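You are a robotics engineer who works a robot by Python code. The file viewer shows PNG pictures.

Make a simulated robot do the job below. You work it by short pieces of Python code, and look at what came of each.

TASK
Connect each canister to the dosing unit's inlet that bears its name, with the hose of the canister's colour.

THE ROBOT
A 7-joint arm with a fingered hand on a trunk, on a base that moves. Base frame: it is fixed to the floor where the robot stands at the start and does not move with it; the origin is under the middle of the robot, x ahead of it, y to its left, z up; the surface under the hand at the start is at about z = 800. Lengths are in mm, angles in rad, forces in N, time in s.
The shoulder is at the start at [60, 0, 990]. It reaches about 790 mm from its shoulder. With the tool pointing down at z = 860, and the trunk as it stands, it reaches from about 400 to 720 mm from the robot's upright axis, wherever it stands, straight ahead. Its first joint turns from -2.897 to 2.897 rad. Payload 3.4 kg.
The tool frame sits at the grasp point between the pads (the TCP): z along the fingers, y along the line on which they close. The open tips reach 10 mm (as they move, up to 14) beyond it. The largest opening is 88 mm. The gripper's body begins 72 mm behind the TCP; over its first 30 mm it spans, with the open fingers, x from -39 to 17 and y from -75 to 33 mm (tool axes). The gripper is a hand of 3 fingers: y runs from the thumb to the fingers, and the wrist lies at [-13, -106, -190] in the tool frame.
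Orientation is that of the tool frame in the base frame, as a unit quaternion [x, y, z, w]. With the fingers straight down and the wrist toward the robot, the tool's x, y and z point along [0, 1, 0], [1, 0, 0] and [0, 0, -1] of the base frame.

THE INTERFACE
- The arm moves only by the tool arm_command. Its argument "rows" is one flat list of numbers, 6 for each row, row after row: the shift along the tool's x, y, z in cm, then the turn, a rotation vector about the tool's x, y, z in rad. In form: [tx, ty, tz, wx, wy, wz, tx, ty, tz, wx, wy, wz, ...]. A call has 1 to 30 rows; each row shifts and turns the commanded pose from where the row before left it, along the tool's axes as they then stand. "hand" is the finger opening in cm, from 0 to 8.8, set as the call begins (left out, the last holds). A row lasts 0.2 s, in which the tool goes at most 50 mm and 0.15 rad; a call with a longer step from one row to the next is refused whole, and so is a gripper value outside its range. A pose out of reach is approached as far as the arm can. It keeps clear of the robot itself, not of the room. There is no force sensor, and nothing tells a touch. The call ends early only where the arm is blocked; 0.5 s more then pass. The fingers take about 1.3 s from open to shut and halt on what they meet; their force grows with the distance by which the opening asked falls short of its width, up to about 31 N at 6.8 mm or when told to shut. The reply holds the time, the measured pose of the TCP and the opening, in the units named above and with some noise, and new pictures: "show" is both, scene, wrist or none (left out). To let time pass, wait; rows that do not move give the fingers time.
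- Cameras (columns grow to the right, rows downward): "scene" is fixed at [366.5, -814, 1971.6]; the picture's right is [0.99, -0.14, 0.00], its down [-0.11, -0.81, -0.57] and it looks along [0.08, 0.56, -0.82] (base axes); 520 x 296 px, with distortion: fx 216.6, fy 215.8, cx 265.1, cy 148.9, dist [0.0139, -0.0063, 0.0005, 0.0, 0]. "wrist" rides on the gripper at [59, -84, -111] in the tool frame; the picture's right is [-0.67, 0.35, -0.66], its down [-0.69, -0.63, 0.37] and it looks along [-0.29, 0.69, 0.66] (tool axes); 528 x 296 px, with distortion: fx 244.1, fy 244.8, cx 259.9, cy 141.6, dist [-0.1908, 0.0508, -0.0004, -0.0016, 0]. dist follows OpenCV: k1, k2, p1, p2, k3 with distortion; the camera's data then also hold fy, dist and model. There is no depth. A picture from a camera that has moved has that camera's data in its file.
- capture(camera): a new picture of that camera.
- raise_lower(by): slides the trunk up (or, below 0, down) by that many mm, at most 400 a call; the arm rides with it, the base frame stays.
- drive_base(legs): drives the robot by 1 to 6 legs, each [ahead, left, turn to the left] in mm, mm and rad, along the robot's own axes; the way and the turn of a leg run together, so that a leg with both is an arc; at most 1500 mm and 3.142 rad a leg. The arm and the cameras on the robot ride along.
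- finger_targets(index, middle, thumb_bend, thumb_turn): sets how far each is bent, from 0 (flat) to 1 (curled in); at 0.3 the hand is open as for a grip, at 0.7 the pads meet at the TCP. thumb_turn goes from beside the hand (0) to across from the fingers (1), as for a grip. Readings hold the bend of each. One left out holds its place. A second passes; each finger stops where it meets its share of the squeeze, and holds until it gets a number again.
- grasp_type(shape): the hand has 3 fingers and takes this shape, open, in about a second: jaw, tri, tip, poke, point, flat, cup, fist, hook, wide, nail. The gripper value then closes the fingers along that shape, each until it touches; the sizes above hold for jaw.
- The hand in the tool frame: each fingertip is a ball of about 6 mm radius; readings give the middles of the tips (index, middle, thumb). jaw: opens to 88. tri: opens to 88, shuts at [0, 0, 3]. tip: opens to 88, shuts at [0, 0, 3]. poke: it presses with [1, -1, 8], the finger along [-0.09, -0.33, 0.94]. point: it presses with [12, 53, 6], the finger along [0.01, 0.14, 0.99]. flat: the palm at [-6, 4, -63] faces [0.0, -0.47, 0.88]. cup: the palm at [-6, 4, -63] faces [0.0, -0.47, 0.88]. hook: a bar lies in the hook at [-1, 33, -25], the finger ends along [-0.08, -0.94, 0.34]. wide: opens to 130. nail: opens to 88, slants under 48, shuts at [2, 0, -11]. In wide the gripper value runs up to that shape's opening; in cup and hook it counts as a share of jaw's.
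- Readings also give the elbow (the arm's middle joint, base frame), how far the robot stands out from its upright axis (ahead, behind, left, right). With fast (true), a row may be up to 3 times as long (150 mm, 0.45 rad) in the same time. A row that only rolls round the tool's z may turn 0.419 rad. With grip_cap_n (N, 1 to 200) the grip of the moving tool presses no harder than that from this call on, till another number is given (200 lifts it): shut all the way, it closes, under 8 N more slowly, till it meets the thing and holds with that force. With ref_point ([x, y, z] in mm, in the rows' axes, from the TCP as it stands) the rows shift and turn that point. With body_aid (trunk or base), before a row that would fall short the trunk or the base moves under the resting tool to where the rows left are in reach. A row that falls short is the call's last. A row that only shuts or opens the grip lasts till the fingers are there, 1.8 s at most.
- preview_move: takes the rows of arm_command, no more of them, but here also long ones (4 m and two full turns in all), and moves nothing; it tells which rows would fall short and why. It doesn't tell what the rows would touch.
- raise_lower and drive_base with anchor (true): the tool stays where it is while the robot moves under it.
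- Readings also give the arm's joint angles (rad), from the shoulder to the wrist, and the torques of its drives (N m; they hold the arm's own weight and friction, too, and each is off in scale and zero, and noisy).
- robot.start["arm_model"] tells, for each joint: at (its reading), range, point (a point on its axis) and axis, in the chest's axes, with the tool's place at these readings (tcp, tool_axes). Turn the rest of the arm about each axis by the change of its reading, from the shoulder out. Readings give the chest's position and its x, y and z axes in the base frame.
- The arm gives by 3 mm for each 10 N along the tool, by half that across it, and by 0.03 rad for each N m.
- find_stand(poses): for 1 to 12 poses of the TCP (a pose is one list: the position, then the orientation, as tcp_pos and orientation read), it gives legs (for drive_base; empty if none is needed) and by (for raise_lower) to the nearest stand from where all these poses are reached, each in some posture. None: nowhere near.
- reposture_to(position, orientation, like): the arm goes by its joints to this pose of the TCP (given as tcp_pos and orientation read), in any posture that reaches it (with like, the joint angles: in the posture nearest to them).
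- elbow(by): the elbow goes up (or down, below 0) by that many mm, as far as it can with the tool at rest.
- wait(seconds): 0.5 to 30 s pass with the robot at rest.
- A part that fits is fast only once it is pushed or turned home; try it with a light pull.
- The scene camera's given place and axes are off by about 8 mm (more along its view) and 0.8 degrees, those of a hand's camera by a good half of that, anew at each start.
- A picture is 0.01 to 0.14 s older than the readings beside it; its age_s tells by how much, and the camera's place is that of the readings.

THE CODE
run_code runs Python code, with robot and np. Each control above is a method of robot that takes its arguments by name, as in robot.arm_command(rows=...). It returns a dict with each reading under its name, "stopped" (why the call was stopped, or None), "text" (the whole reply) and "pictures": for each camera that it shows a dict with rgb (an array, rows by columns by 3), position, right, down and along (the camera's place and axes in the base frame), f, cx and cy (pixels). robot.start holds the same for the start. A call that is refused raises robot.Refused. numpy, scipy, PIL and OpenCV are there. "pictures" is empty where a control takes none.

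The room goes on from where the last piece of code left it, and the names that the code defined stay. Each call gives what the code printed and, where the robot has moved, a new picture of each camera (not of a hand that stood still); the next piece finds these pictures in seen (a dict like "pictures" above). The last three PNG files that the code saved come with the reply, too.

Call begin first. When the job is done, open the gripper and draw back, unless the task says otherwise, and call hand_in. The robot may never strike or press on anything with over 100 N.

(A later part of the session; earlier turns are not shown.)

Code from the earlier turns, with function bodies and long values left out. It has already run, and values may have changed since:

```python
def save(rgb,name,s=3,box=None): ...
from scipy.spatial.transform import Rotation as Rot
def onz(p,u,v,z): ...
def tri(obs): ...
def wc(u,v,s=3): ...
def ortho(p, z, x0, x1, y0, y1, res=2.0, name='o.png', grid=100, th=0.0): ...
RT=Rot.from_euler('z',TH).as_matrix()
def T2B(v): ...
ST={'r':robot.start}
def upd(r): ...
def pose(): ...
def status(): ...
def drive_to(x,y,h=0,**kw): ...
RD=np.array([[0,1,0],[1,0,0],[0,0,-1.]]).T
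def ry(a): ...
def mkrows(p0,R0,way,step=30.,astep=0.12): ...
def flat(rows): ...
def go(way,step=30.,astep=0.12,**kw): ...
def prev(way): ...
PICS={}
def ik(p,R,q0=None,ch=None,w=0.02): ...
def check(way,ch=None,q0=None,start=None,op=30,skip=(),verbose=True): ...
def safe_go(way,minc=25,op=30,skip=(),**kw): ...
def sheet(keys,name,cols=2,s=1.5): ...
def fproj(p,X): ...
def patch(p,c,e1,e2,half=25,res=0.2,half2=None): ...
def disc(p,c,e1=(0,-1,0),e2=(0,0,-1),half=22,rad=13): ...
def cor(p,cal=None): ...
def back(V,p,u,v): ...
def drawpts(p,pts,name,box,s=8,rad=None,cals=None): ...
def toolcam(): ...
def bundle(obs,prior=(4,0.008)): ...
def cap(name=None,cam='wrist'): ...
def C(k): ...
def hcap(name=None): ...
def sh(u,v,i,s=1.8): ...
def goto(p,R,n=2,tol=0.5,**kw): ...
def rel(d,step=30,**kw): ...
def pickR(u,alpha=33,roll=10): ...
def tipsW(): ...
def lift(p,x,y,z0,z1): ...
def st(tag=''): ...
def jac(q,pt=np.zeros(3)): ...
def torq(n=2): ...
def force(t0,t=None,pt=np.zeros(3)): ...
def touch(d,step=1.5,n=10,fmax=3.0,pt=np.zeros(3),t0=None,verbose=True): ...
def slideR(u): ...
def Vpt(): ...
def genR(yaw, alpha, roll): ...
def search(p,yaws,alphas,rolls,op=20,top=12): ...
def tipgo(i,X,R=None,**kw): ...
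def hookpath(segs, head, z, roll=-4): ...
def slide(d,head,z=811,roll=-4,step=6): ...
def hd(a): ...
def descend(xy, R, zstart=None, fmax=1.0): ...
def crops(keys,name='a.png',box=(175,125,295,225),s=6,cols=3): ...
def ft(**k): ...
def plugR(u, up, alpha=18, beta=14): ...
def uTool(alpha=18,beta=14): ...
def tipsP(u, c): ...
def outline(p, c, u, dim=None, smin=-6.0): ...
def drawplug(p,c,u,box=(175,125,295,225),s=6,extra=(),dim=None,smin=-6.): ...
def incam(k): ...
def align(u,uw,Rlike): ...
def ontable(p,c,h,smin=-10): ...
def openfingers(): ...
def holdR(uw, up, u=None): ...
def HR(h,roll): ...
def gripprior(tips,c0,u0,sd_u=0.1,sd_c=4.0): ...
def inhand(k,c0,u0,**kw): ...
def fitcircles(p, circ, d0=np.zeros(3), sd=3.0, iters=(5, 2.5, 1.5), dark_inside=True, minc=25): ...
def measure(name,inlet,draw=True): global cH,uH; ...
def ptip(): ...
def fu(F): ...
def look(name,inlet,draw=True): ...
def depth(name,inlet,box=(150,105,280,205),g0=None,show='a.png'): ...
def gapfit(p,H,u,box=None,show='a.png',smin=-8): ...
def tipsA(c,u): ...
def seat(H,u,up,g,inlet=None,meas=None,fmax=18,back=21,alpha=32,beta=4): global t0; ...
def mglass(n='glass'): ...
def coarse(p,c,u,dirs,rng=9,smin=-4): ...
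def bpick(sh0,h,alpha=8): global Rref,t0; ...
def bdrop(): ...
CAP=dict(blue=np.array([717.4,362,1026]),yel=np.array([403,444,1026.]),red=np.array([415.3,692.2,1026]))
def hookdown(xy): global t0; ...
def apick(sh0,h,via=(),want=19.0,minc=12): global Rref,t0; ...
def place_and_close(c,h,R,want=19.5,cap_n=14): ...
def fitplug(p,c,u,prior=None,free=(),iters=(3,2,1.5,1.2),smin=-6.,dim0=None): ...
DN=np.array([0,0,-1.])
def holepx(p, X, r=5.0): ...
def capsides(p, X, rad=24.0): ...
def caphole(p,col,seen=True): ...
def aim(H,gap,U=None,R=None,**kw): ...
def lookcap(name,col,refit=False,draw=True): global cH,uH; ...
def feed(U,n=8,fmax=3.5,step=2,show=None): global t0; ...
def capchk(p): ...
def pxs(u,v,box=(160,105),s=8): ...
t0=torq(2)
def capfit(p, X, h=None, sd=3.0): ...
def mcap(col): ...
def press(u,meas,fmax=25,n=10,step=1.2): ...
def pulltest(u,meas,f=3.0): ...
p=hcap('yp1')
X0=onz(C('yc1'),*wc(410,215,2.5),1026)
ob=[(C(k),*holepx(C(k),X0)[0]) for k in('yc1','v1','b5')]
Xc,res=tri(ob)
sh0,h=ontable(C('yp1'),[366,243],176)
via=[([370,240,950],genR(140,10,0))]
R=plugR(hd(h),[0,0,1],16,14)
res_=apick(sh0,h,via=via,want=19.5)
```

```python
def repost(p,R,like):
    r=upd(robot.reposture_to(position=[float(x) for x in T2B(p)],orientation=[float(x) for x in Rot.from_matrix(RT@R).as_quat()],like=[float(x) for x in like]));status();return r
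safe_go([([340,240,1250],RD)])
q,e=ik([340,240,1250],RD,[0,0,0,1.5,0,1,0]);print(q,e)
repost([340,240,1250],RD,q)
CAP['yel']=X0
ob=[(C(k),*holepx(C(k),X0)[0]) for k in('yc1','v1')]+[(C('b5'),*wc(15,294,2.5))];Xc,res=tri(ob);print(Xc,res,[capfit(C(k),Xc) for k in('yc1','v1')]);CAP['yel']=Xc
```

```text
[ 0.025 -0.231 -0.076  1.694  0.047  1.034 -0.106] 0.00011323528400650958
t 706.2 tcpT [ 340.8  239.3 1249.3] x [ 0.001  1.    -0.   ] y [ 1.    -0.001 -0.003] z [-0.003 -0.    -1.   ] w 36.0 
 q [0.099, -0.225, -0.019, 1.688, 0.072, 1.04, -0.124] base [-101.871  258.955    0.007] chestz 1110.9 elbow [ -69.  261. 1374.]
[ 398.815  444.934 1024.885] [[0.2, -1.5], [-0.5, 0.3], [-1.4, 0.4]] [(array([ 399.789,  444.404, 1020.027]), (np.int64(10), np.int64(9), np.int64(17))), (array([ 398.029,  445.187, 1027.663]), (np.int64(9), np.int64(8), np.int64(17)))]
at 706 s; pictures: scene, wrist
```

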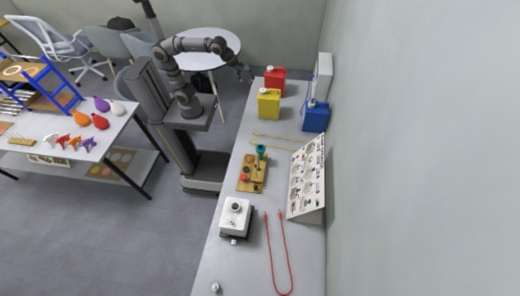

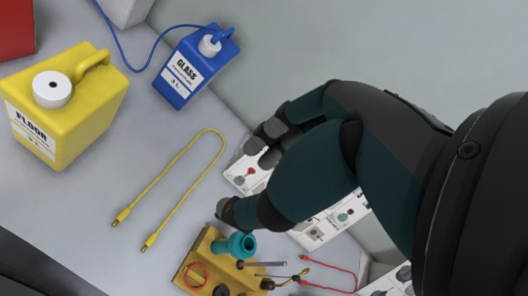

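```python
CAP['yel']=np.array([398,444.5,1026.]);CAP['blue'][2]=1026.3;CAP['red'][2]=1026
via=[([370,240,1050],genR(130,10,0))]
prev(via+[([385,242,880],R),([385,242,811],R)])
res_=apick(sh0,h,via=via,want=19.5)
if res_: cH,uH=res_
```

```text
every row is in reach
fingertips at the last pose, as now bent (base frame): [[436.0, 147.0, 812.0], [450.0, 146.0, 808.0], [435.0, 100.0, 808.0]]
  -> [ 370.  240. 1050.] ikerr 0.0 q [ 0.17  0.24 -0.18  1.85  0.83  1.   -1.41] worst (137, 'yel', 'fi')
  -> [385. 242. 880.] ikerr 0.0 q [ 0.22  1.11 -0.05  1.06  0.58  1.55 -2.08] worst (61, 'teal', 'fore')
  -> [385. 242. 835.] ikerr 0.0 q [ 0.22  1.22 -0.04  1.    0.58  1.5  -2.11] worst (32, 'teal', 'fore')
  -> [385. 242. 811.] ikerr 0.0 q [ 0.22  1.3  -0.04  0.94  0.59  1.48 -2.12] worst (22, 'teal', 'fore')
{'index': 0.54, 'middle': 0.57, 'thumb_bend': 0.56, 'thumb_turn': 0.96} -> [0.55, 0.56, 0.54, 0.98] [[5.3, 22.8, 2.5], [-10.2, 21.3, 3.0], [5.1, -23.2, 1.6]] 31.4
0 [385.9 243.7 814.6] F [-0.  -0.1 -0.1] w 31.4 tipz [815.  810.3 813. ]
1 [384.4 242.4 814.1] F [-0.  -0.1  0. ] w 31.4 tipz [814.5 809.8 812.5]
2 [384.8 241.5 812.8] F [-0.1 -0.1 -0.1] w 31.4 tipz [813.2 808.5 811.2]
3 [384.2 240.8 812.3] F [-0.1 -0.  -0. ] w 31.4 tipz [812.7 808.  810.7]
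4 [385.6 241.3 812.4] F [-0.1 -0.   0.1] w 31.4 tipz [812.9 808.1 810.7]
5 [383.8 240.2 811.1] F [ 0.6 -0.3  3.3] w 31.3 tipz [811.6 806.8 809.4]
shoulder [367.1 244.  807.7] heading 175.6 rms 0.42
along err -0.7 side -1.7 tcp z 811.1
[[ -5.9  18.2 811.6]
 [-21.4  23.8 806.8]
 [-17.4 -26.3 809.4]]
{'index': 0.59, 'middle': 0.62, 'thumb_bend': 0.62} -> [0.59, 0.64, 0.6, 0.98] [[4.9, 18.1, 3.2], [-9.2, 10.5, 4.8], [4.6, -16.9, 2.1]] 19.3
{'index': 0.69, 'middle': 0.73, 'thumb_bend': 0.73} -> [0.57, 0.65, 0.71, 0.98] [[6.0, 16.0, 6.4], [-9.5, 10.6, 3.4], [7.3, -7.6, 3.5]] 9.6
shoulder [364.9 244.8 807.7] heading 164.6 rms 0.2
in hand: shoulder [15.9  7.1 11. ] u [0.944 0.212 0.252] tip [31.  10.5 15. ] rms 0.15 fingers s [ -8.3 -23.3 -17.4] d [11.7 12.7 12.3] r 3.68 7.68
in hand: shoulder [16.4  8.5 10.8] u [0.933 0.233 0.275] tip [31.3 12.3 15.2] rms 0.19 fingers s [ -8.5 -23.7 -18.4] d [11.4 12.1 11.8] r 3.66 7.63
[[6.3, 17.6, 6.6], [-9.1, 14.5, 6.2], [3.2, -5.5, 0.4]] 8.6
at 734 s; pictures: scene, wrist, a.png
```

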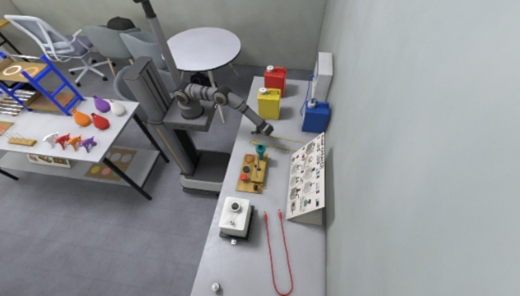

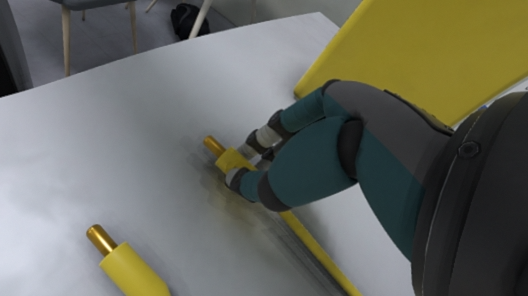

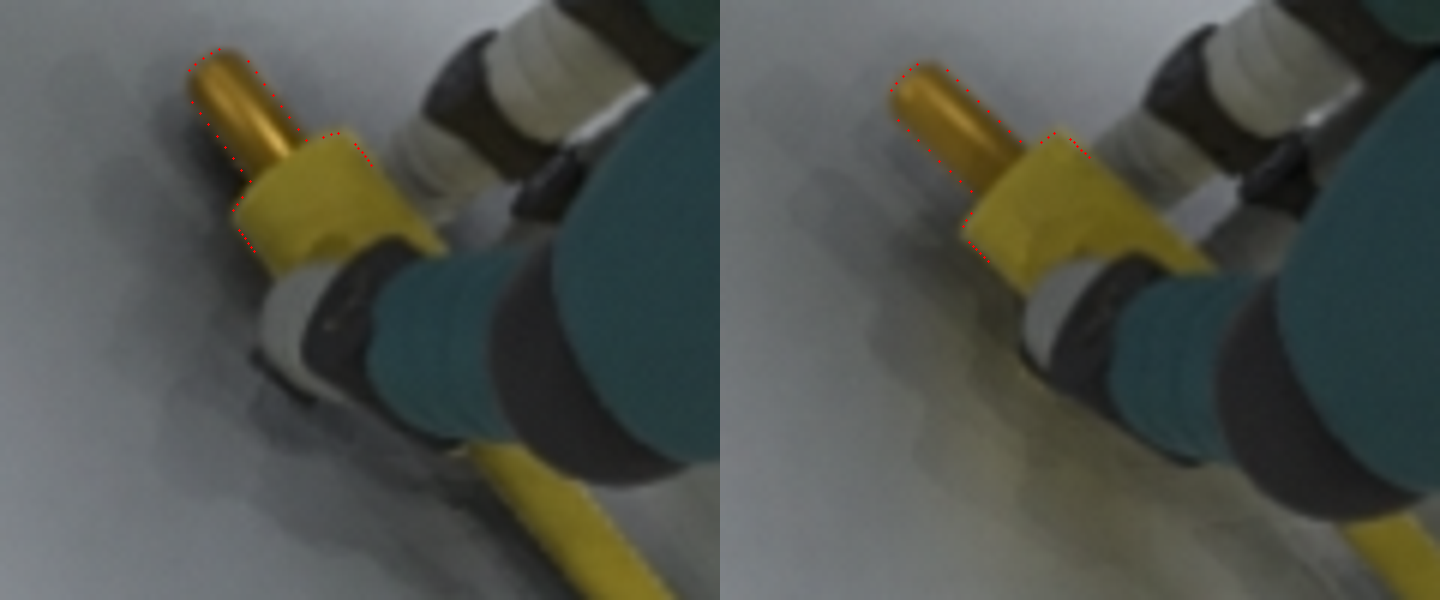

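```python
def wedge(k,c,u):
    T=PICS[k]['tips'];D=T-c;P_=D-np.outer(D@u,u);s=D@u;f=(s[2]-s[1])/(s[0]-s[1]);a=P_[0]*f+P_[1]*(1-f);n=a-P_[2];n/=np.linalg.norm(n);w=np.cross(u,n);w*=np.sign(w[2]);return round(float(-P_[2]@w),1)
for i in range(2):
    upd(robot.wait(seconds=3));cap('g%d'%(i+3));cH,uH=inhand('g%d'%(i+3),cH,uH);print(ST['r']['fingertips'],ST['r']['width'],'out of line',wedge('g%d'%(i+3),cH,uH))
print('earlier', wedge('u6',np.array([14.3,7.6,14]),np.array([.79,.209,.576])),wedge('k2',np.array([15.2,7.5,10.9]),np.array([.836,.401,.374])))
```

```text
in hand: shoulder [16.4  8.5 10.8] u [0.935 0.23  0.271] tip [31.3 12.1 15.1] rms 0.19 fingers s [ -8.5 -23.7 -18.4] d [11.4 12.1 11.8] r 3.68 7.63
[[6.3, 17.6, 6.6], [-9.1, 14.5, 6.2], [3.2, -5.5, 0.4]] 8.6 out of line 2.6
in hand: shoulder [16.3  8.5 10.8] u [0.933 0.233 0.273] tip [31.3 12.2 15.2] rms 0.19 fingers s [ -8.4 -23.6 -18.4] d [11.4 12.1 11.8] r 3.65 7.63
[[6.3, 17.6, 6.6], [-9.1, 14.5, 6.2], [3.2, -5.5, 0.4]] 8.6 out of line 2.6
earlier 1.2 2.2
at 740 s; pictures: scene, wrist
```

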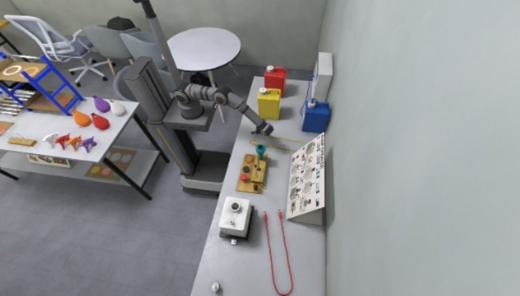

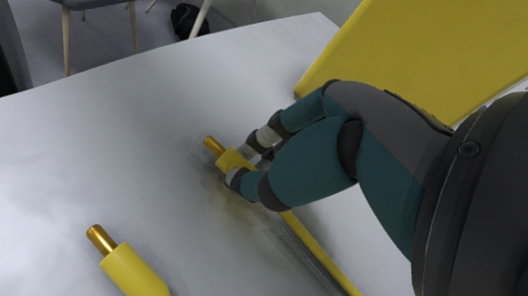

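```python
Rc_=holdR(DN,hd(180))
way=[([400,270,890],holdR([-1,0,-.4],[-.4,0,1])),([400,310,1020],holdR([-.5,0,-1],[-1,0,.5])),([395,400,1105],Rc_),(CAP['yel']+[0,0,25+16]-Rc_@cH,Rc_)]
check(way,op=14);prev(way)
go(way[:1],step=12,astep=0.07);cap('g5');cH,uH=inhand('g5',cH,uH);wd=wedge('g5',cH,uH);print(wd,ST['r']['width'])
if wd<3.3:
    go(way[1:],step=15,astep=0.08);status()
    upd(robot.wait(seconds=0.5));LAST='yk1';p,H,e,uw=lookcap(LAST,'yel',True);print(wedge(LAST,cH,uH),capfit(p,H))
```

```text
-> [400. 270. 890.] ikerr 0.0 q [ 0.14  0.82 -0.08  1.48  0.72  1.17 -2.44] worst (65, 'teal', 'fore')
  -> [ 400.  310. 1020.] ikerr 0.0 q [ 1.16  0.35  1.1   2.14  0.92  0.52 -2.99] worst (46, 'yel', 'fi')
  -> [ 395.  400. 1105.] ikerr 0.0 q [ 1.4   0.82  1.78  2.37  0.6  -0.24 -2.99] worst (30, 'yeltop', 'fi')
  -> [ 392.  440. 1087.] ikerr 0.0 q [ 1.17  0.86  1.68  2.37  0.56 -0.4  -2.95] worst (31, 'yeltop', 'fi')
every row is in reach
fingertips at the last pose, as now bent (base frame): [[508.0, 327.0, 1075.0], [512.0, 326.0, 1091.0], [499.0, 307.0, 1084.0]]
in hand: shoulder [16.5  8.6 10.3] u [0.931 0.223 0.288] tip [31.4 12.2 14.9] rms 0.11 fingers s [ -8.5 -23.7 -18.4] d [11.2 12.  11.7] r 3.76 7.62
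1.7 8.8
t 747.0 tcpT [ 392.   439.7 1086.6] x [-0.262 -0.236 -0.936] y [-0.068  0.972 -0.226] z [ 0.963  0.005 -0.27 ] w 7.6 
 q [1.213, 0.703, 1.665, 2.368, 0.276, -0.335, -2.567] base [-101.871  258.955    0.007] chestz 1109.5 elbow [  44.  117. 1313.]
in hand: shoulder [17.  10.  11.4] u [0.907 0.292 0.304] tip [31.5 14.7 16.2] rms 0.17 fingers s [ -8.9 -23.9 -18.3] d [10.7 12.5 11.7] r 3.76 7.67
hole shift [ 0.5 -0.2  0.8] r 4.4 off -1.0 rad 23.79 | tip-hole [ 0.6 -0.3 22.8] tilt [2.  4.1]
2.5 (array([ 399.674,  445.389, 1026.641]), (np.int64(10), np.int64(7), np.int64(16)))
at 748 s; pictures: scene, wrist, a.png
```

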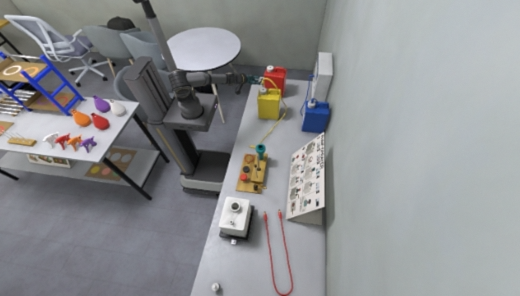

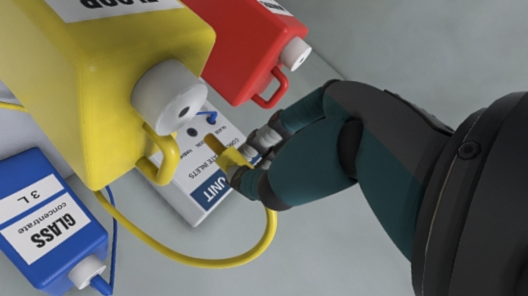

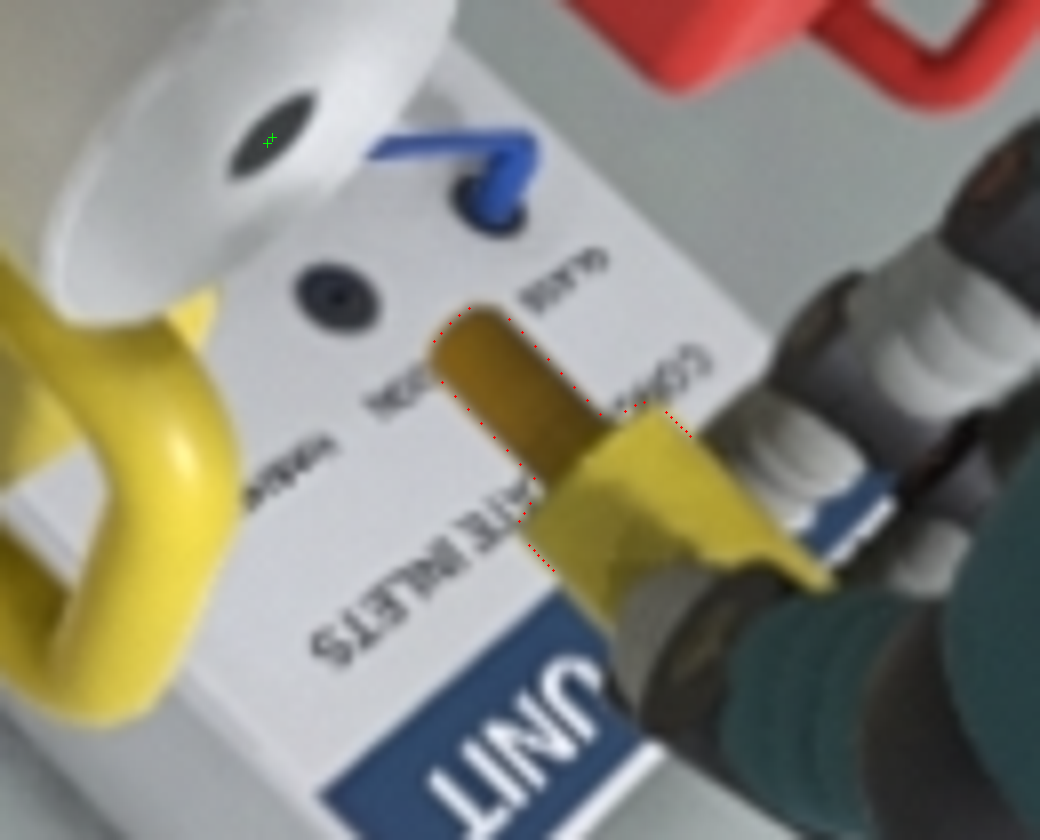

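```python
aim(H,11,DN);upd(robot.wait(seconds=0.5));LAST='yk2';p,H,e,uw=lookcap(LAST,'yel',True);print(capfit(p,H)[0]-H)
aim(H,6.5,DN,R=PICS[LAST]['tcp'][1],step=4);upd(robot.wait(seconds=0.5));LAST='yk3';p,H,e,uw=lookcap(LAST,'yel');print(capfit(p,H)[0]-H)
def capchk2(col):
    def f(p):
        p0,R0=p['tcp'];return (p0+R0@ptip()-capfit(p,CAP[col])[0]).round(1)
    return f
aim(H,2.0,DN,R=PICS[LAST]['tcp'][1],step=4);t0=torq(1);print(capchk2('yel')(cap('fd')))
feed(DN,5,2.5,step=1.5,show=capchk2('yel'))
```

```text
in hand: shoulder [17.1  9.3 10.5] u [0.929 0.257 0.267] tip [31.9 13.4 14.8] rms 0.28 fingers s [ -8.9 -24.1 -17.3] d [11.  12.2 11.6] r 3.83 7.64
hole shift [-0.2  0.3  0.2] r 4.4 off -1.7 rad 24.50 | tip-hole [-1.   0.1 12.2] tilt [-2.3 -2.4]
[ 1.251  1.156 -0.34 ]
hole shift [0.7 0.1 1.5] r 4.6 off -1.8 rad 24.29 | tip-hole [-0.9 -0.6  5.7] tilt [-2.3 -2.4]
[ 0.505  1.042 -0.003]
[-0.7 -0.9  2.2]
F [-0.2 -0.2  0.1] tip-hole (readings) [-1.4 -0.5  1.5] w 7.6 [-1.3 -0.8  1.7]
F [ 0.2  0.1 -0.2] tip-hole (readings) [-1.8 -0.5 -0.5] w 7.6 [-1.9 -1.5  0.5]
F [ 0.9  0.  -0.6] tip-hole (readings) [-1.6  1.3 -3.9] w 7.5 [-2.1 -1.  -1.9]
F [ 1.4  0.4 -0.9] tip-hole (readings) [-1.5  0.9 -4. ] w 7.5 [-1.5 -1.4 -3.2]
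F [1.3 1.2 1. ] tip-hole (readings) [-2.6 -1.9 -5.1] w 7.6 [-1.7 -1.7 -4.3]
at 757 s; pictures: scene, wrist, a.png
```

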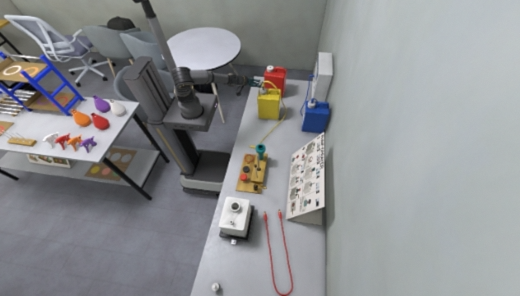

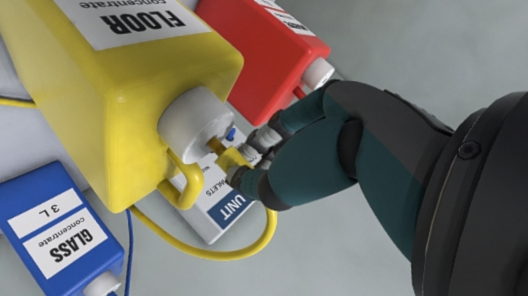

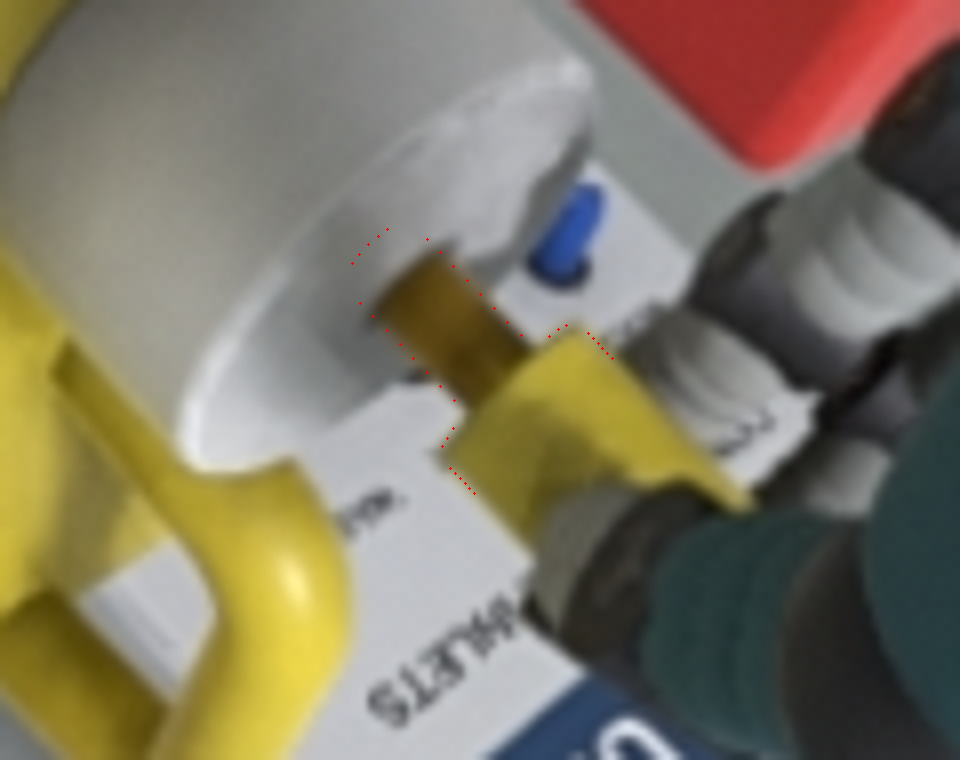

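```python
feed(DN,4,5.5,step=2,show=capchk2('yel'))
rel([0,0,1]);upd(robot.arm_command(rows=[0]*6,grip_cap_n=200))
ft(index=0.50,middle=0.53,thumb_bend=0.57,thumb_turn=0.97)
rel([0,0,4],step=4);p=hcap('yk4');LAST='yk4';H,cnt=capfit(p,CAP['yel']);print(H,cnt);p,H,g=gapfit(p,H,DN)
```

```text
F [-1.3  0.1  4.3] tip-hole (readings) [-0.7 -0.3 -6. ] w 7.6 [-1.6 -1.8 -5. ]
F [-0.5  1.   5.9] tip-hole (readings) [-2.1 -1.7 -7.4] w 7.6 [-2.2 -1.8 -5.6]
{'index': 0.5, 'middle': 0.53, 'thumb_bend': 0.57, 'thumb_turn': 0.97} -> [0.5, 0.53, 0.56, 0.98] [[4.7, 27.3, 3.6], [-9.2, 25.6, 3.1], [3.5, -22.5, 2.6]] 36.0
[ 399.262  445.215 1026.421] (np.int64(10), np.int64(6), np.int64(17))
gap shoulder to face 10.8 score 35.8
at 763 s; pictures: scene, wrist, a.png
```

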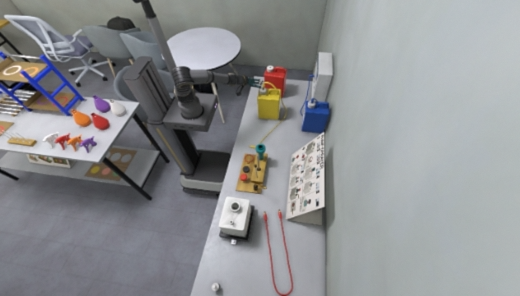

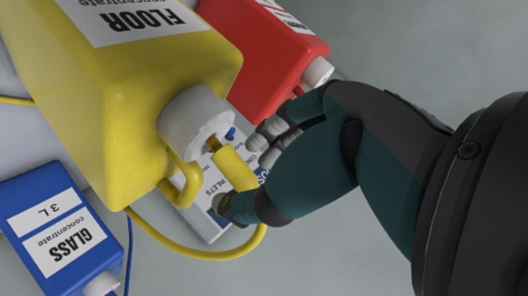

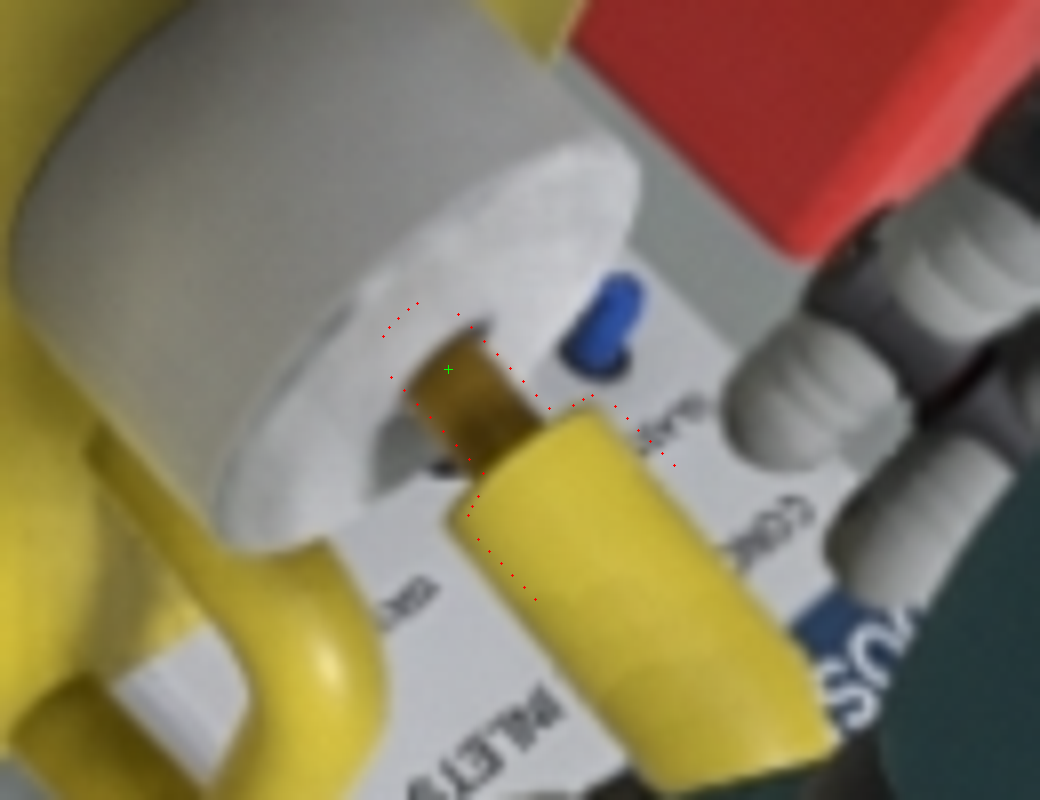

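```python
def fitin(p,H,U,g):
    def pr(c,u):
        D=H-c;D=D-u*(D@u);return np.r_[D/0.8,(u-U)/0.05]
    c,u,_,rms,_=fitplug(p,H-U*g,U,prior=pr,smin=-22);print('plug',(c-H).round(1),u.round(3),round(rms,2));return c,u
def regrip(c,u,up,U,back=19.5,alpha=26,beta=4,zt=3.3):
    global t0
    R1=plugR(U,up,alpha,beta);p1=c-u*back-R1@np.array([0,0,zt])
    p0,R0=PICS[LAST]['tcp'];upd(robot.arm_command(rows=flat(mkrows(p0,R0,[(p1,R1)],5,0.05)),hand=3.0))
    print(tipsA(c,u)[0]);t0=torq(2)
    upd(robot.arm_command(rows=[0]*18,hand=0,grip_cap_n=200));print(tipsA(c,u)[0],ST['r']['width'],force(t0,torq(1)).round(1))
def press(u,meas,fmax=26,n=10,step=1.3):
    F=force(t0,torq(1))
    for i in range(n):
        lat=F-u*(F@u);adv=step if -F@u<fmax and np.linalg.norm(lat)<3.5 else 0
        rel(u*adv+np.clip(lat*0.3,-1.5,1.5));F=force(t0,torq(1));print('F along %.1f'%(F@u),F.round(1),'w',ST['r']['width'],'tcp along %.1f'%((pose()[0]-H)@u),end=' ')
        p,H2,g2=meas()
        if g2<1.0 and -F@u>12: return True
    return False
c,u=fitin(p,H,DN,g)
regrip(c,u,hd(180),DN)
ok=press(DN,lambda:mcap('yel'),n=16)
```

```text
plug [-0.3 -1.7 10.8] [ 0.     0.115 -0.993] 0.29
[[-12.5  20.5  -4.1]
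 [-24.2  23.1   2.3]
 [-25.1 -20.4  -0.9]]
[[-12.8  10.8  -7. ]
 [-24.9  15.   -0.1]
 [-22.4  -6.5  -3.5]] 9.2 [-4.   0.2  1.6]
F along -3.5 [-5.   0.3  3.5] w 9.2 tcp along -31.6 gap shoulder to face 11.4 score 20.8
F along -2.6 [-3.5  0.9  2.6] w 9.0 tcp along -31.3 gap shoulder to face 11.4 score 20.0
F along -3.3 [-1.2  1.6  3.3] w 9.0 tcp along -31.9 gap shoulder to face 11.0 score 22.5
F along -5.6 [-1.9  0.3  5.6] w 9.1 tcp along -30.4 gap shoulder to face 10.4 score 25.0
F along -9.1 [-3.2  0.4  9.1] w 9.1 tcp along -30.1 gap shoulder to face 10.2 score 26.8
F along -9.6 [-3.2  0.4  9.6] w 8.7 tcp along -30.0 gap shoulder to face 9.6 score 32.2
F along -9.2 [-2.5  1.3  9.2] w 8.7 tcp along -28.4 gap shoulder to face 9.4 score 37.6
F along -4.6 [-7.3  0.3  4.6] w 0.0 tcp along -24.7 gap shoulder to face 8.8 score 26.8
F along -1.9 [-2.4  1.   1.9] w 0.0 tcp along -26.1 gap shoulder to face 7.6 score 25.8
F along -2.5 [-2.7  0.8  2.5] w 0.0 tcp along -24.5 gap shoulder to face 7.8 score 26.5
F along -0.9 [-1.2  0.2  0.9] w 0.0 tcp along -20.5 gap shoulder to face 8.8 score 24.0
F along -1.6 [-1.1  1.2  1.6] w 0.0 tcp along -20.0 gap shoulder to face 8.6 score 24.2
F along -0.0 [0.5 0.6 0. ] w 0.0 tcp along -18.9 gap shoulder to face 7.8 score 25.6
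F along 0.4 [ 0.5  0.5 -0.4] w 0.0 tcp along -16.9 gap shoulder to face 8.8 score 25.5
F along -0.3 [-0.1  0.2  0.3] w 0.0 tcp along -17.0 gap shoulder to face 8.8 score 24.8
F along 0.2 [ 0.6  0.9 -0.2] w 0.0 tcp along -16.2 gap shoulder to face 8.0 score 22.6
at 788 s; pictures: scene, wrist, a.png
```

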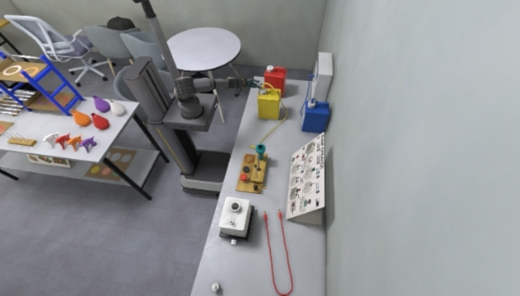

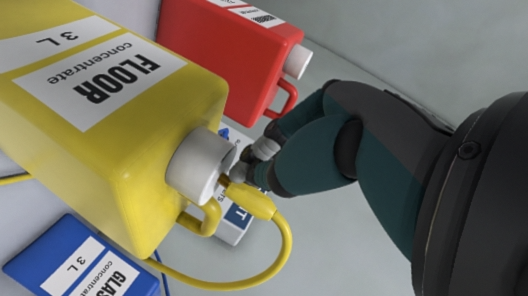

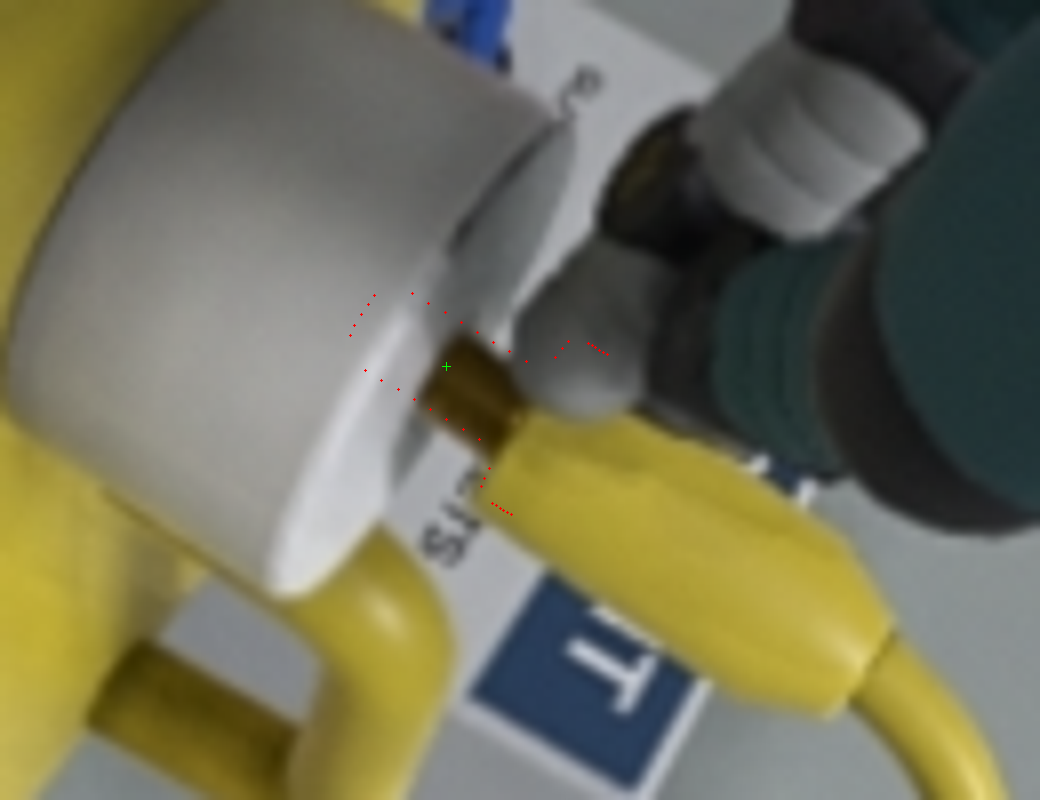

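```python
zt_=pose()[1][:,2].copy();zt_[2]=0;zt_/=np.linalg.norm(zt_)
rel(-zt_*12+[0,0,12],step=5);upd(robot.arm_command(rows=[0]*12,hand=3.4))
p=hcap('yk5');LAST='yk5';H,cnt=capfit(p,CAP['yel']);print(H,cnt);p,H,g=gapfit(p,H,DN);c,u=fitin(p,H,DN,g)
def regrip(c,u,up,U,meas,back=19.5,alpha=26,beta=4,zt=1.3):
    global t0,H
    R1=plugR(U,up,alpha,beta);p1=c-u*back-R1@np.array([0,0,zt]);H0=H.copy()
    p0,R0=PICS[LAST]['tcp'];upd(robot.arm_command(rows=flat(mkrows(p0,R0,[(p1,R1)],5,0.05)),hand=3.0))
    for i in range(2):
        p,H2,g2=meas();p0,R0=p['tcp'];err=p1+(H2-H0)-p0;print('err',err.round(1))
        if np.linalg.norm(err)<1.2: break
        rel(err)
    t0=torq(2);print(tipsA(c+H2-H0,u)[0])
    upd(robot.arm_command(rows=[0]*18,hand=0,grip_cap_n=200));print(tipsA(c+H2-H0,u)[0],ST['r']['width'],force(t0,torq(1)).round(1))
regrip(c,u,hd(180),DN,lambda:mcap('yel'));mcap('yel');
```

```text
[ 399.037  446.415 1025.817] (np.int64(9), np.int64(4), np.int64(13))
gap shoulder to face 8.8 score 35.7
plug [-0.2 -1.3  8.5] [ 0.003  0.093 -0.996] 0.19
gap shoulder to face 8.6 score 37.6
err [-0.6 -0.9  0.6]
gap shoulder to face 8.6 score 35.6
err [-0.9 -0.5  0.2]
[[-10.2  21.   -2.1]
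 [-23.6  24.1   4.7]
 [-21.5 -20.9   1.3]]
[[-10.8  13.2  -3.7]
 [-26.4   9.7   3.1]
 [-19.4  -7.8  -0.3]] 9.1 [-1.   4.1  7.8]
gap shoulder to face 6.2 score 29.7
at 797 s; pictures: scene, wrist, a.png
```

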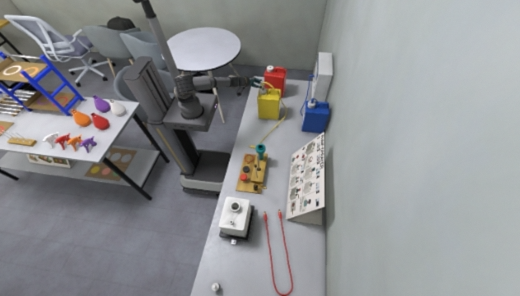

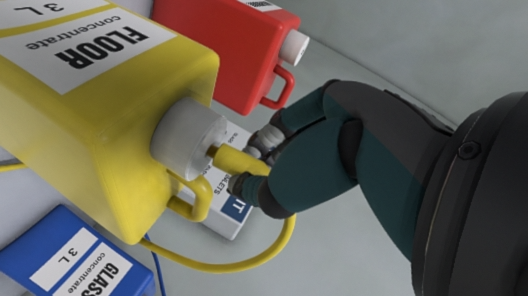

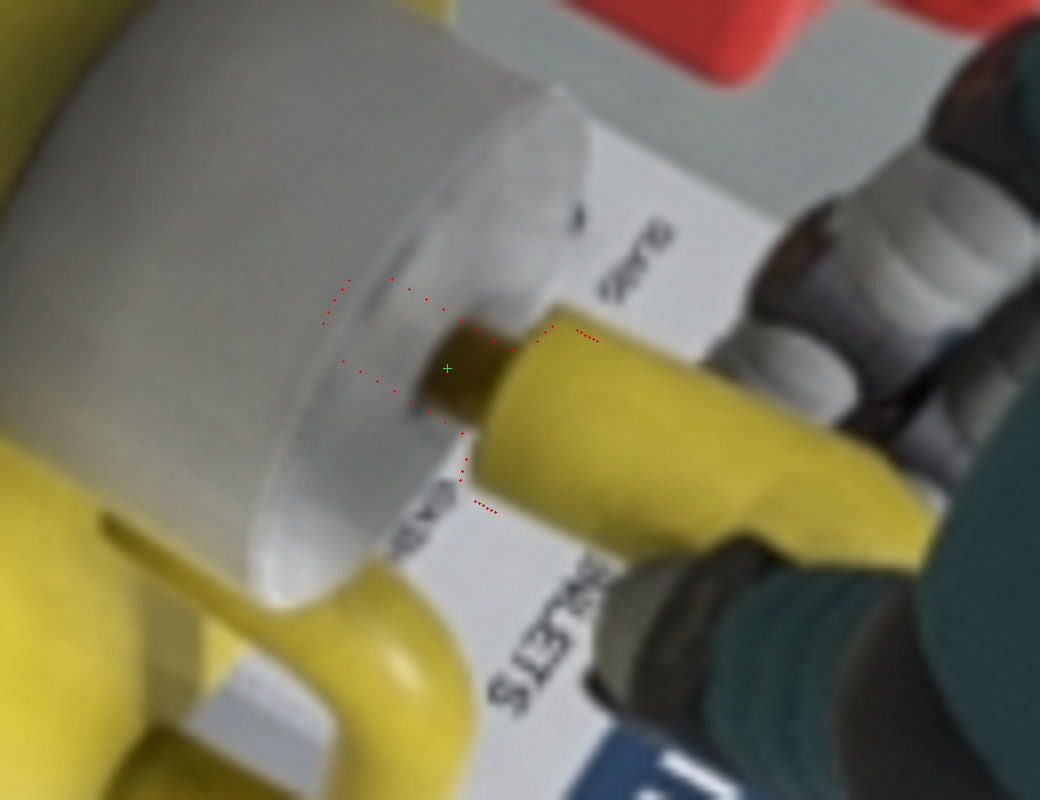

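```python
def press(u,meas,fmax=27,n=10,step=1.5):
    F=force(t0,torq(1));w=pose()[1][:,2]-u*(pose()[1][:,2]@u);w/=np.linalg.norm(w);fm=0
    for i in range(n):
        lat=F-u*(F@u);lat=lat-w*min(0,lat@w)*0.8;adv=step if -F@u<fmax and np.linalg.norm(lat)<4.5 else 0
        rel(u*adv+np.clip(lat*0.25,-1.2,1.2));F=force(t0,torq(1));print('F along %.1f'%(F@u),F.round(1),'w',ST['r']['width'],'tcp along %.1f'%((pose()[0]-H)@u),end=' ')
        p,H2,g2=meas()
        if g2<1.2 and -F@u>11: return True
        if g2>2 and fm>8 and -F@u<fm*0.45: print('slipped');return False
        fm=max(fm,-F@u)
    return False
ok=press(DN,lambda:mcap('yel'),n=14)
```

```text
F along -1.0 [1.1 0.6 1. ] w 6.7 tcp along -29.3 gap shoulder to face 6.2 score 33.8
F along -7.7 [3.8 2.2 7.7] w 3.3 tcp along -28.4 gap shoulder to face 5.6 score 21.7
F along -9.1 [4.2 1.9 9.1] w 2.5 tcp along -28.4 gap shoulder to face 5.4 score 22.3
F along -7.1 [6.9 1.8 7.1] w 1.9 tcp along -27.3 gap shoulder to face 5.6 score 20.8
F along -6.9 [6.6 1.4 6.9] w 1.6 tcp along -27.4 gap shoulder to face 5.4 score 23.6
F along -6.7 [6.2 0.6 6.7] w 1.5 tcp along -25.6 gap shoulder to face 5.4 score 20.5
F along -6.1 [6.  0.7 6.1] w 1.4 tcp along -26.8 gap shoulder to face 5.4 score 20.2
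F along -4.0 [6.6 0.7 4. ] w 1.3 tcp along -26.8 gap shoulder to face 5.6 score 20.3
slipped
at 807 s; pictures: scene, wrist, a.png
```

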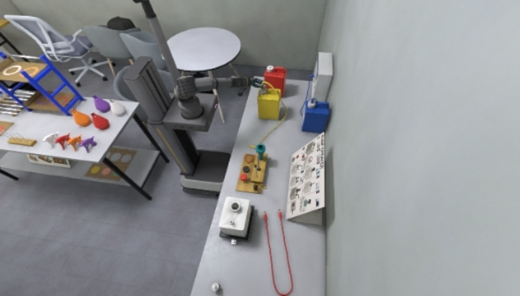

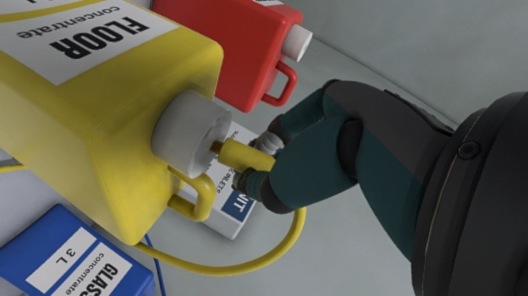

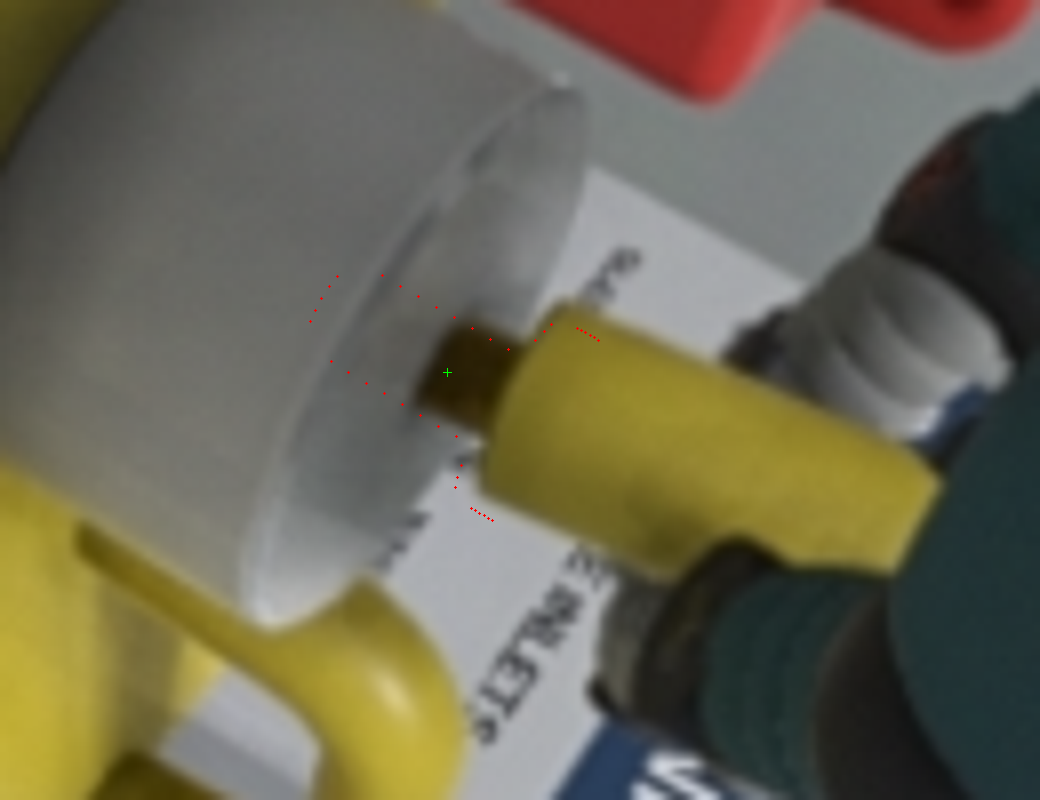

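```python
upd(robot.arm_command(rows=[0]*12,hand=3.4))
rel(-zt_*8+[0,0,5],step=5)
p=hcap('yk6');LAST='yk6';H,cnt=capfit(p,CAP['yel']);print(H,cnt);p,H,g=gapfit(p,H,DN);c,u=fitin(p,H,DN,g)
def conepose(c,u,up,U,back=29.0,alpha=62):
    R1=plugR(U,up,alpha,0);a=np.radians(alpha);ctr=np.array([-1.2,0,2.8])   # middle of the three tips
    return c-u*back-R1@ctr,R1
p1,R1=conepose(c,u,hd(180),DN);print(p1,R1.T);check([(p1,R1)],op=30);prev([(p1,R1)])
save(p['rgb'],'b.png',2.5)
```

```text
[ 399.351  446.294 1027.219] (np.int64(10), np.int64(5), np.int64(17))
gap shoulder to face 6.8 score 35.0
plug [-1.6 -2.1  7.3] [ 0.051  0.138 -0.989] 0.31
[ 393.895  440.216 1065.135] [[-0.883  0.    -0.469]
 [ 0.     1.     0.   ]
 [ 0.469 -0.    -0.883]]
  -> [ 394.  440. 1065.] ikerr 0.0 q [ 0.78  0.36  1.12  1.91  0.43  0.52 -1.83] worst (17, 'yeltop', 'fi')
every row is in reach
fingertips at the last pose, as now bent (base frame): [[506.0, 334.0, 1059.0], [518.0, 330.0, 1067.0], [496.0, 289.0, 1063.0]]
at 810 s; pictures: scene, wrist, a.png, b.png
```

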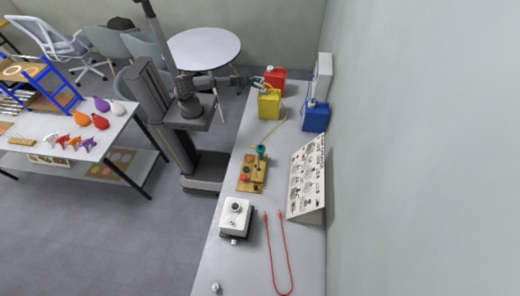

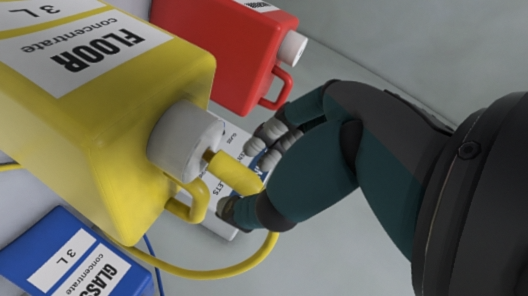

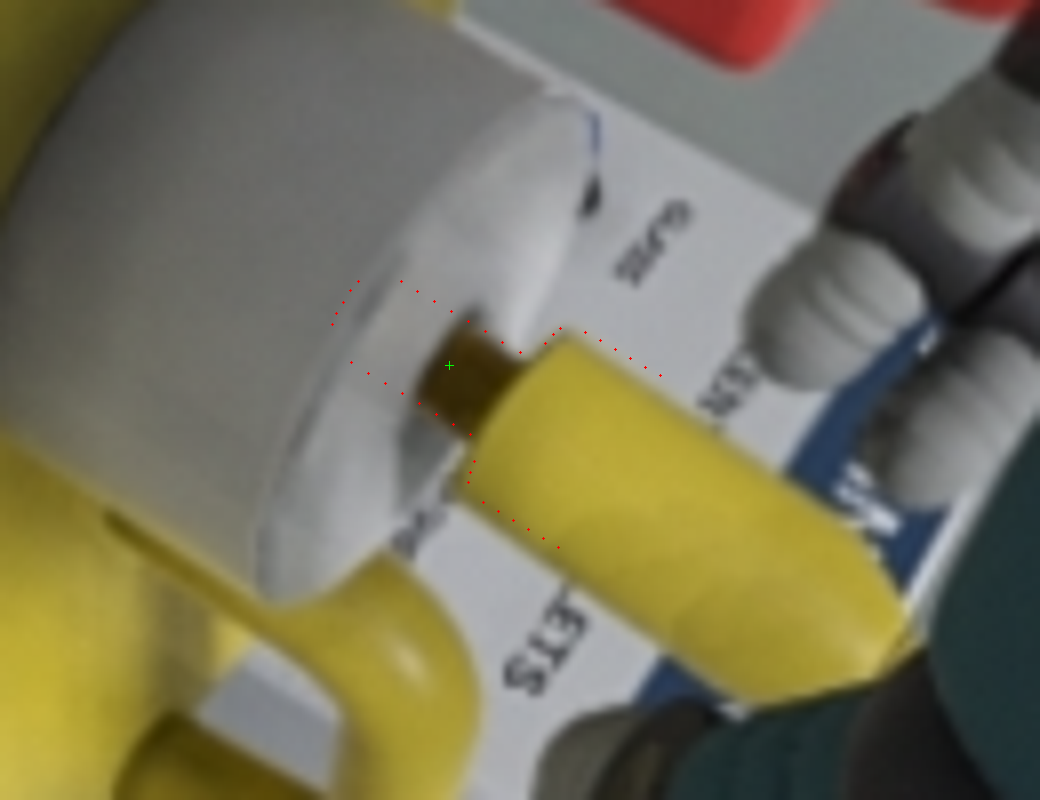

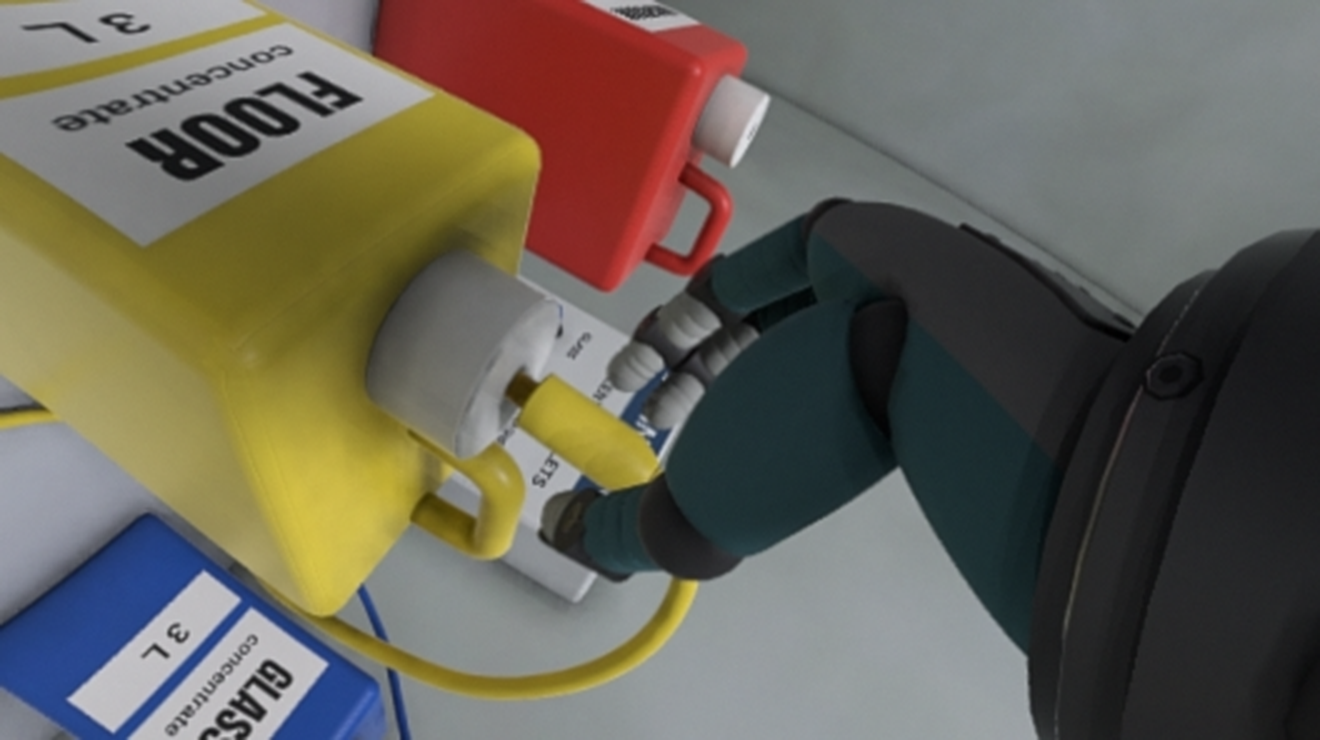

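```python
import inspect
status()
print('H',H,'c',c,'u',u,'g',g)
print('p1',p1); print(R1)
```

```text
t 809.9 tcpT [ 397.6  445.5 1056.9] x [-0.438 -0.069 -0.896] y [-0.031  0.998 -0.061] z [ 0.898  0.001 -0.439] w 34.5 
 q [1.091, 0.785, 1.539, 2.32, 0.318, -0.33, -2.452] base [-101.871  258.955    0.007] chestz 1112.5 elbow [  70.  109. 1295.]
H [ 399.351  446.294 1027.219] c [ 397.745  444.228 1034.543] u [ 0.051  0.138 -0.989] g 6.799999999999997
p1 [ 393.895  440.216 1065.135]
[[-0.883  0.     0.469]
 [ 0.     1.    -0.   ]
 [-0.469  0.    -0.883]]
at 810 s; pictures: none, as the robot has not moved
```

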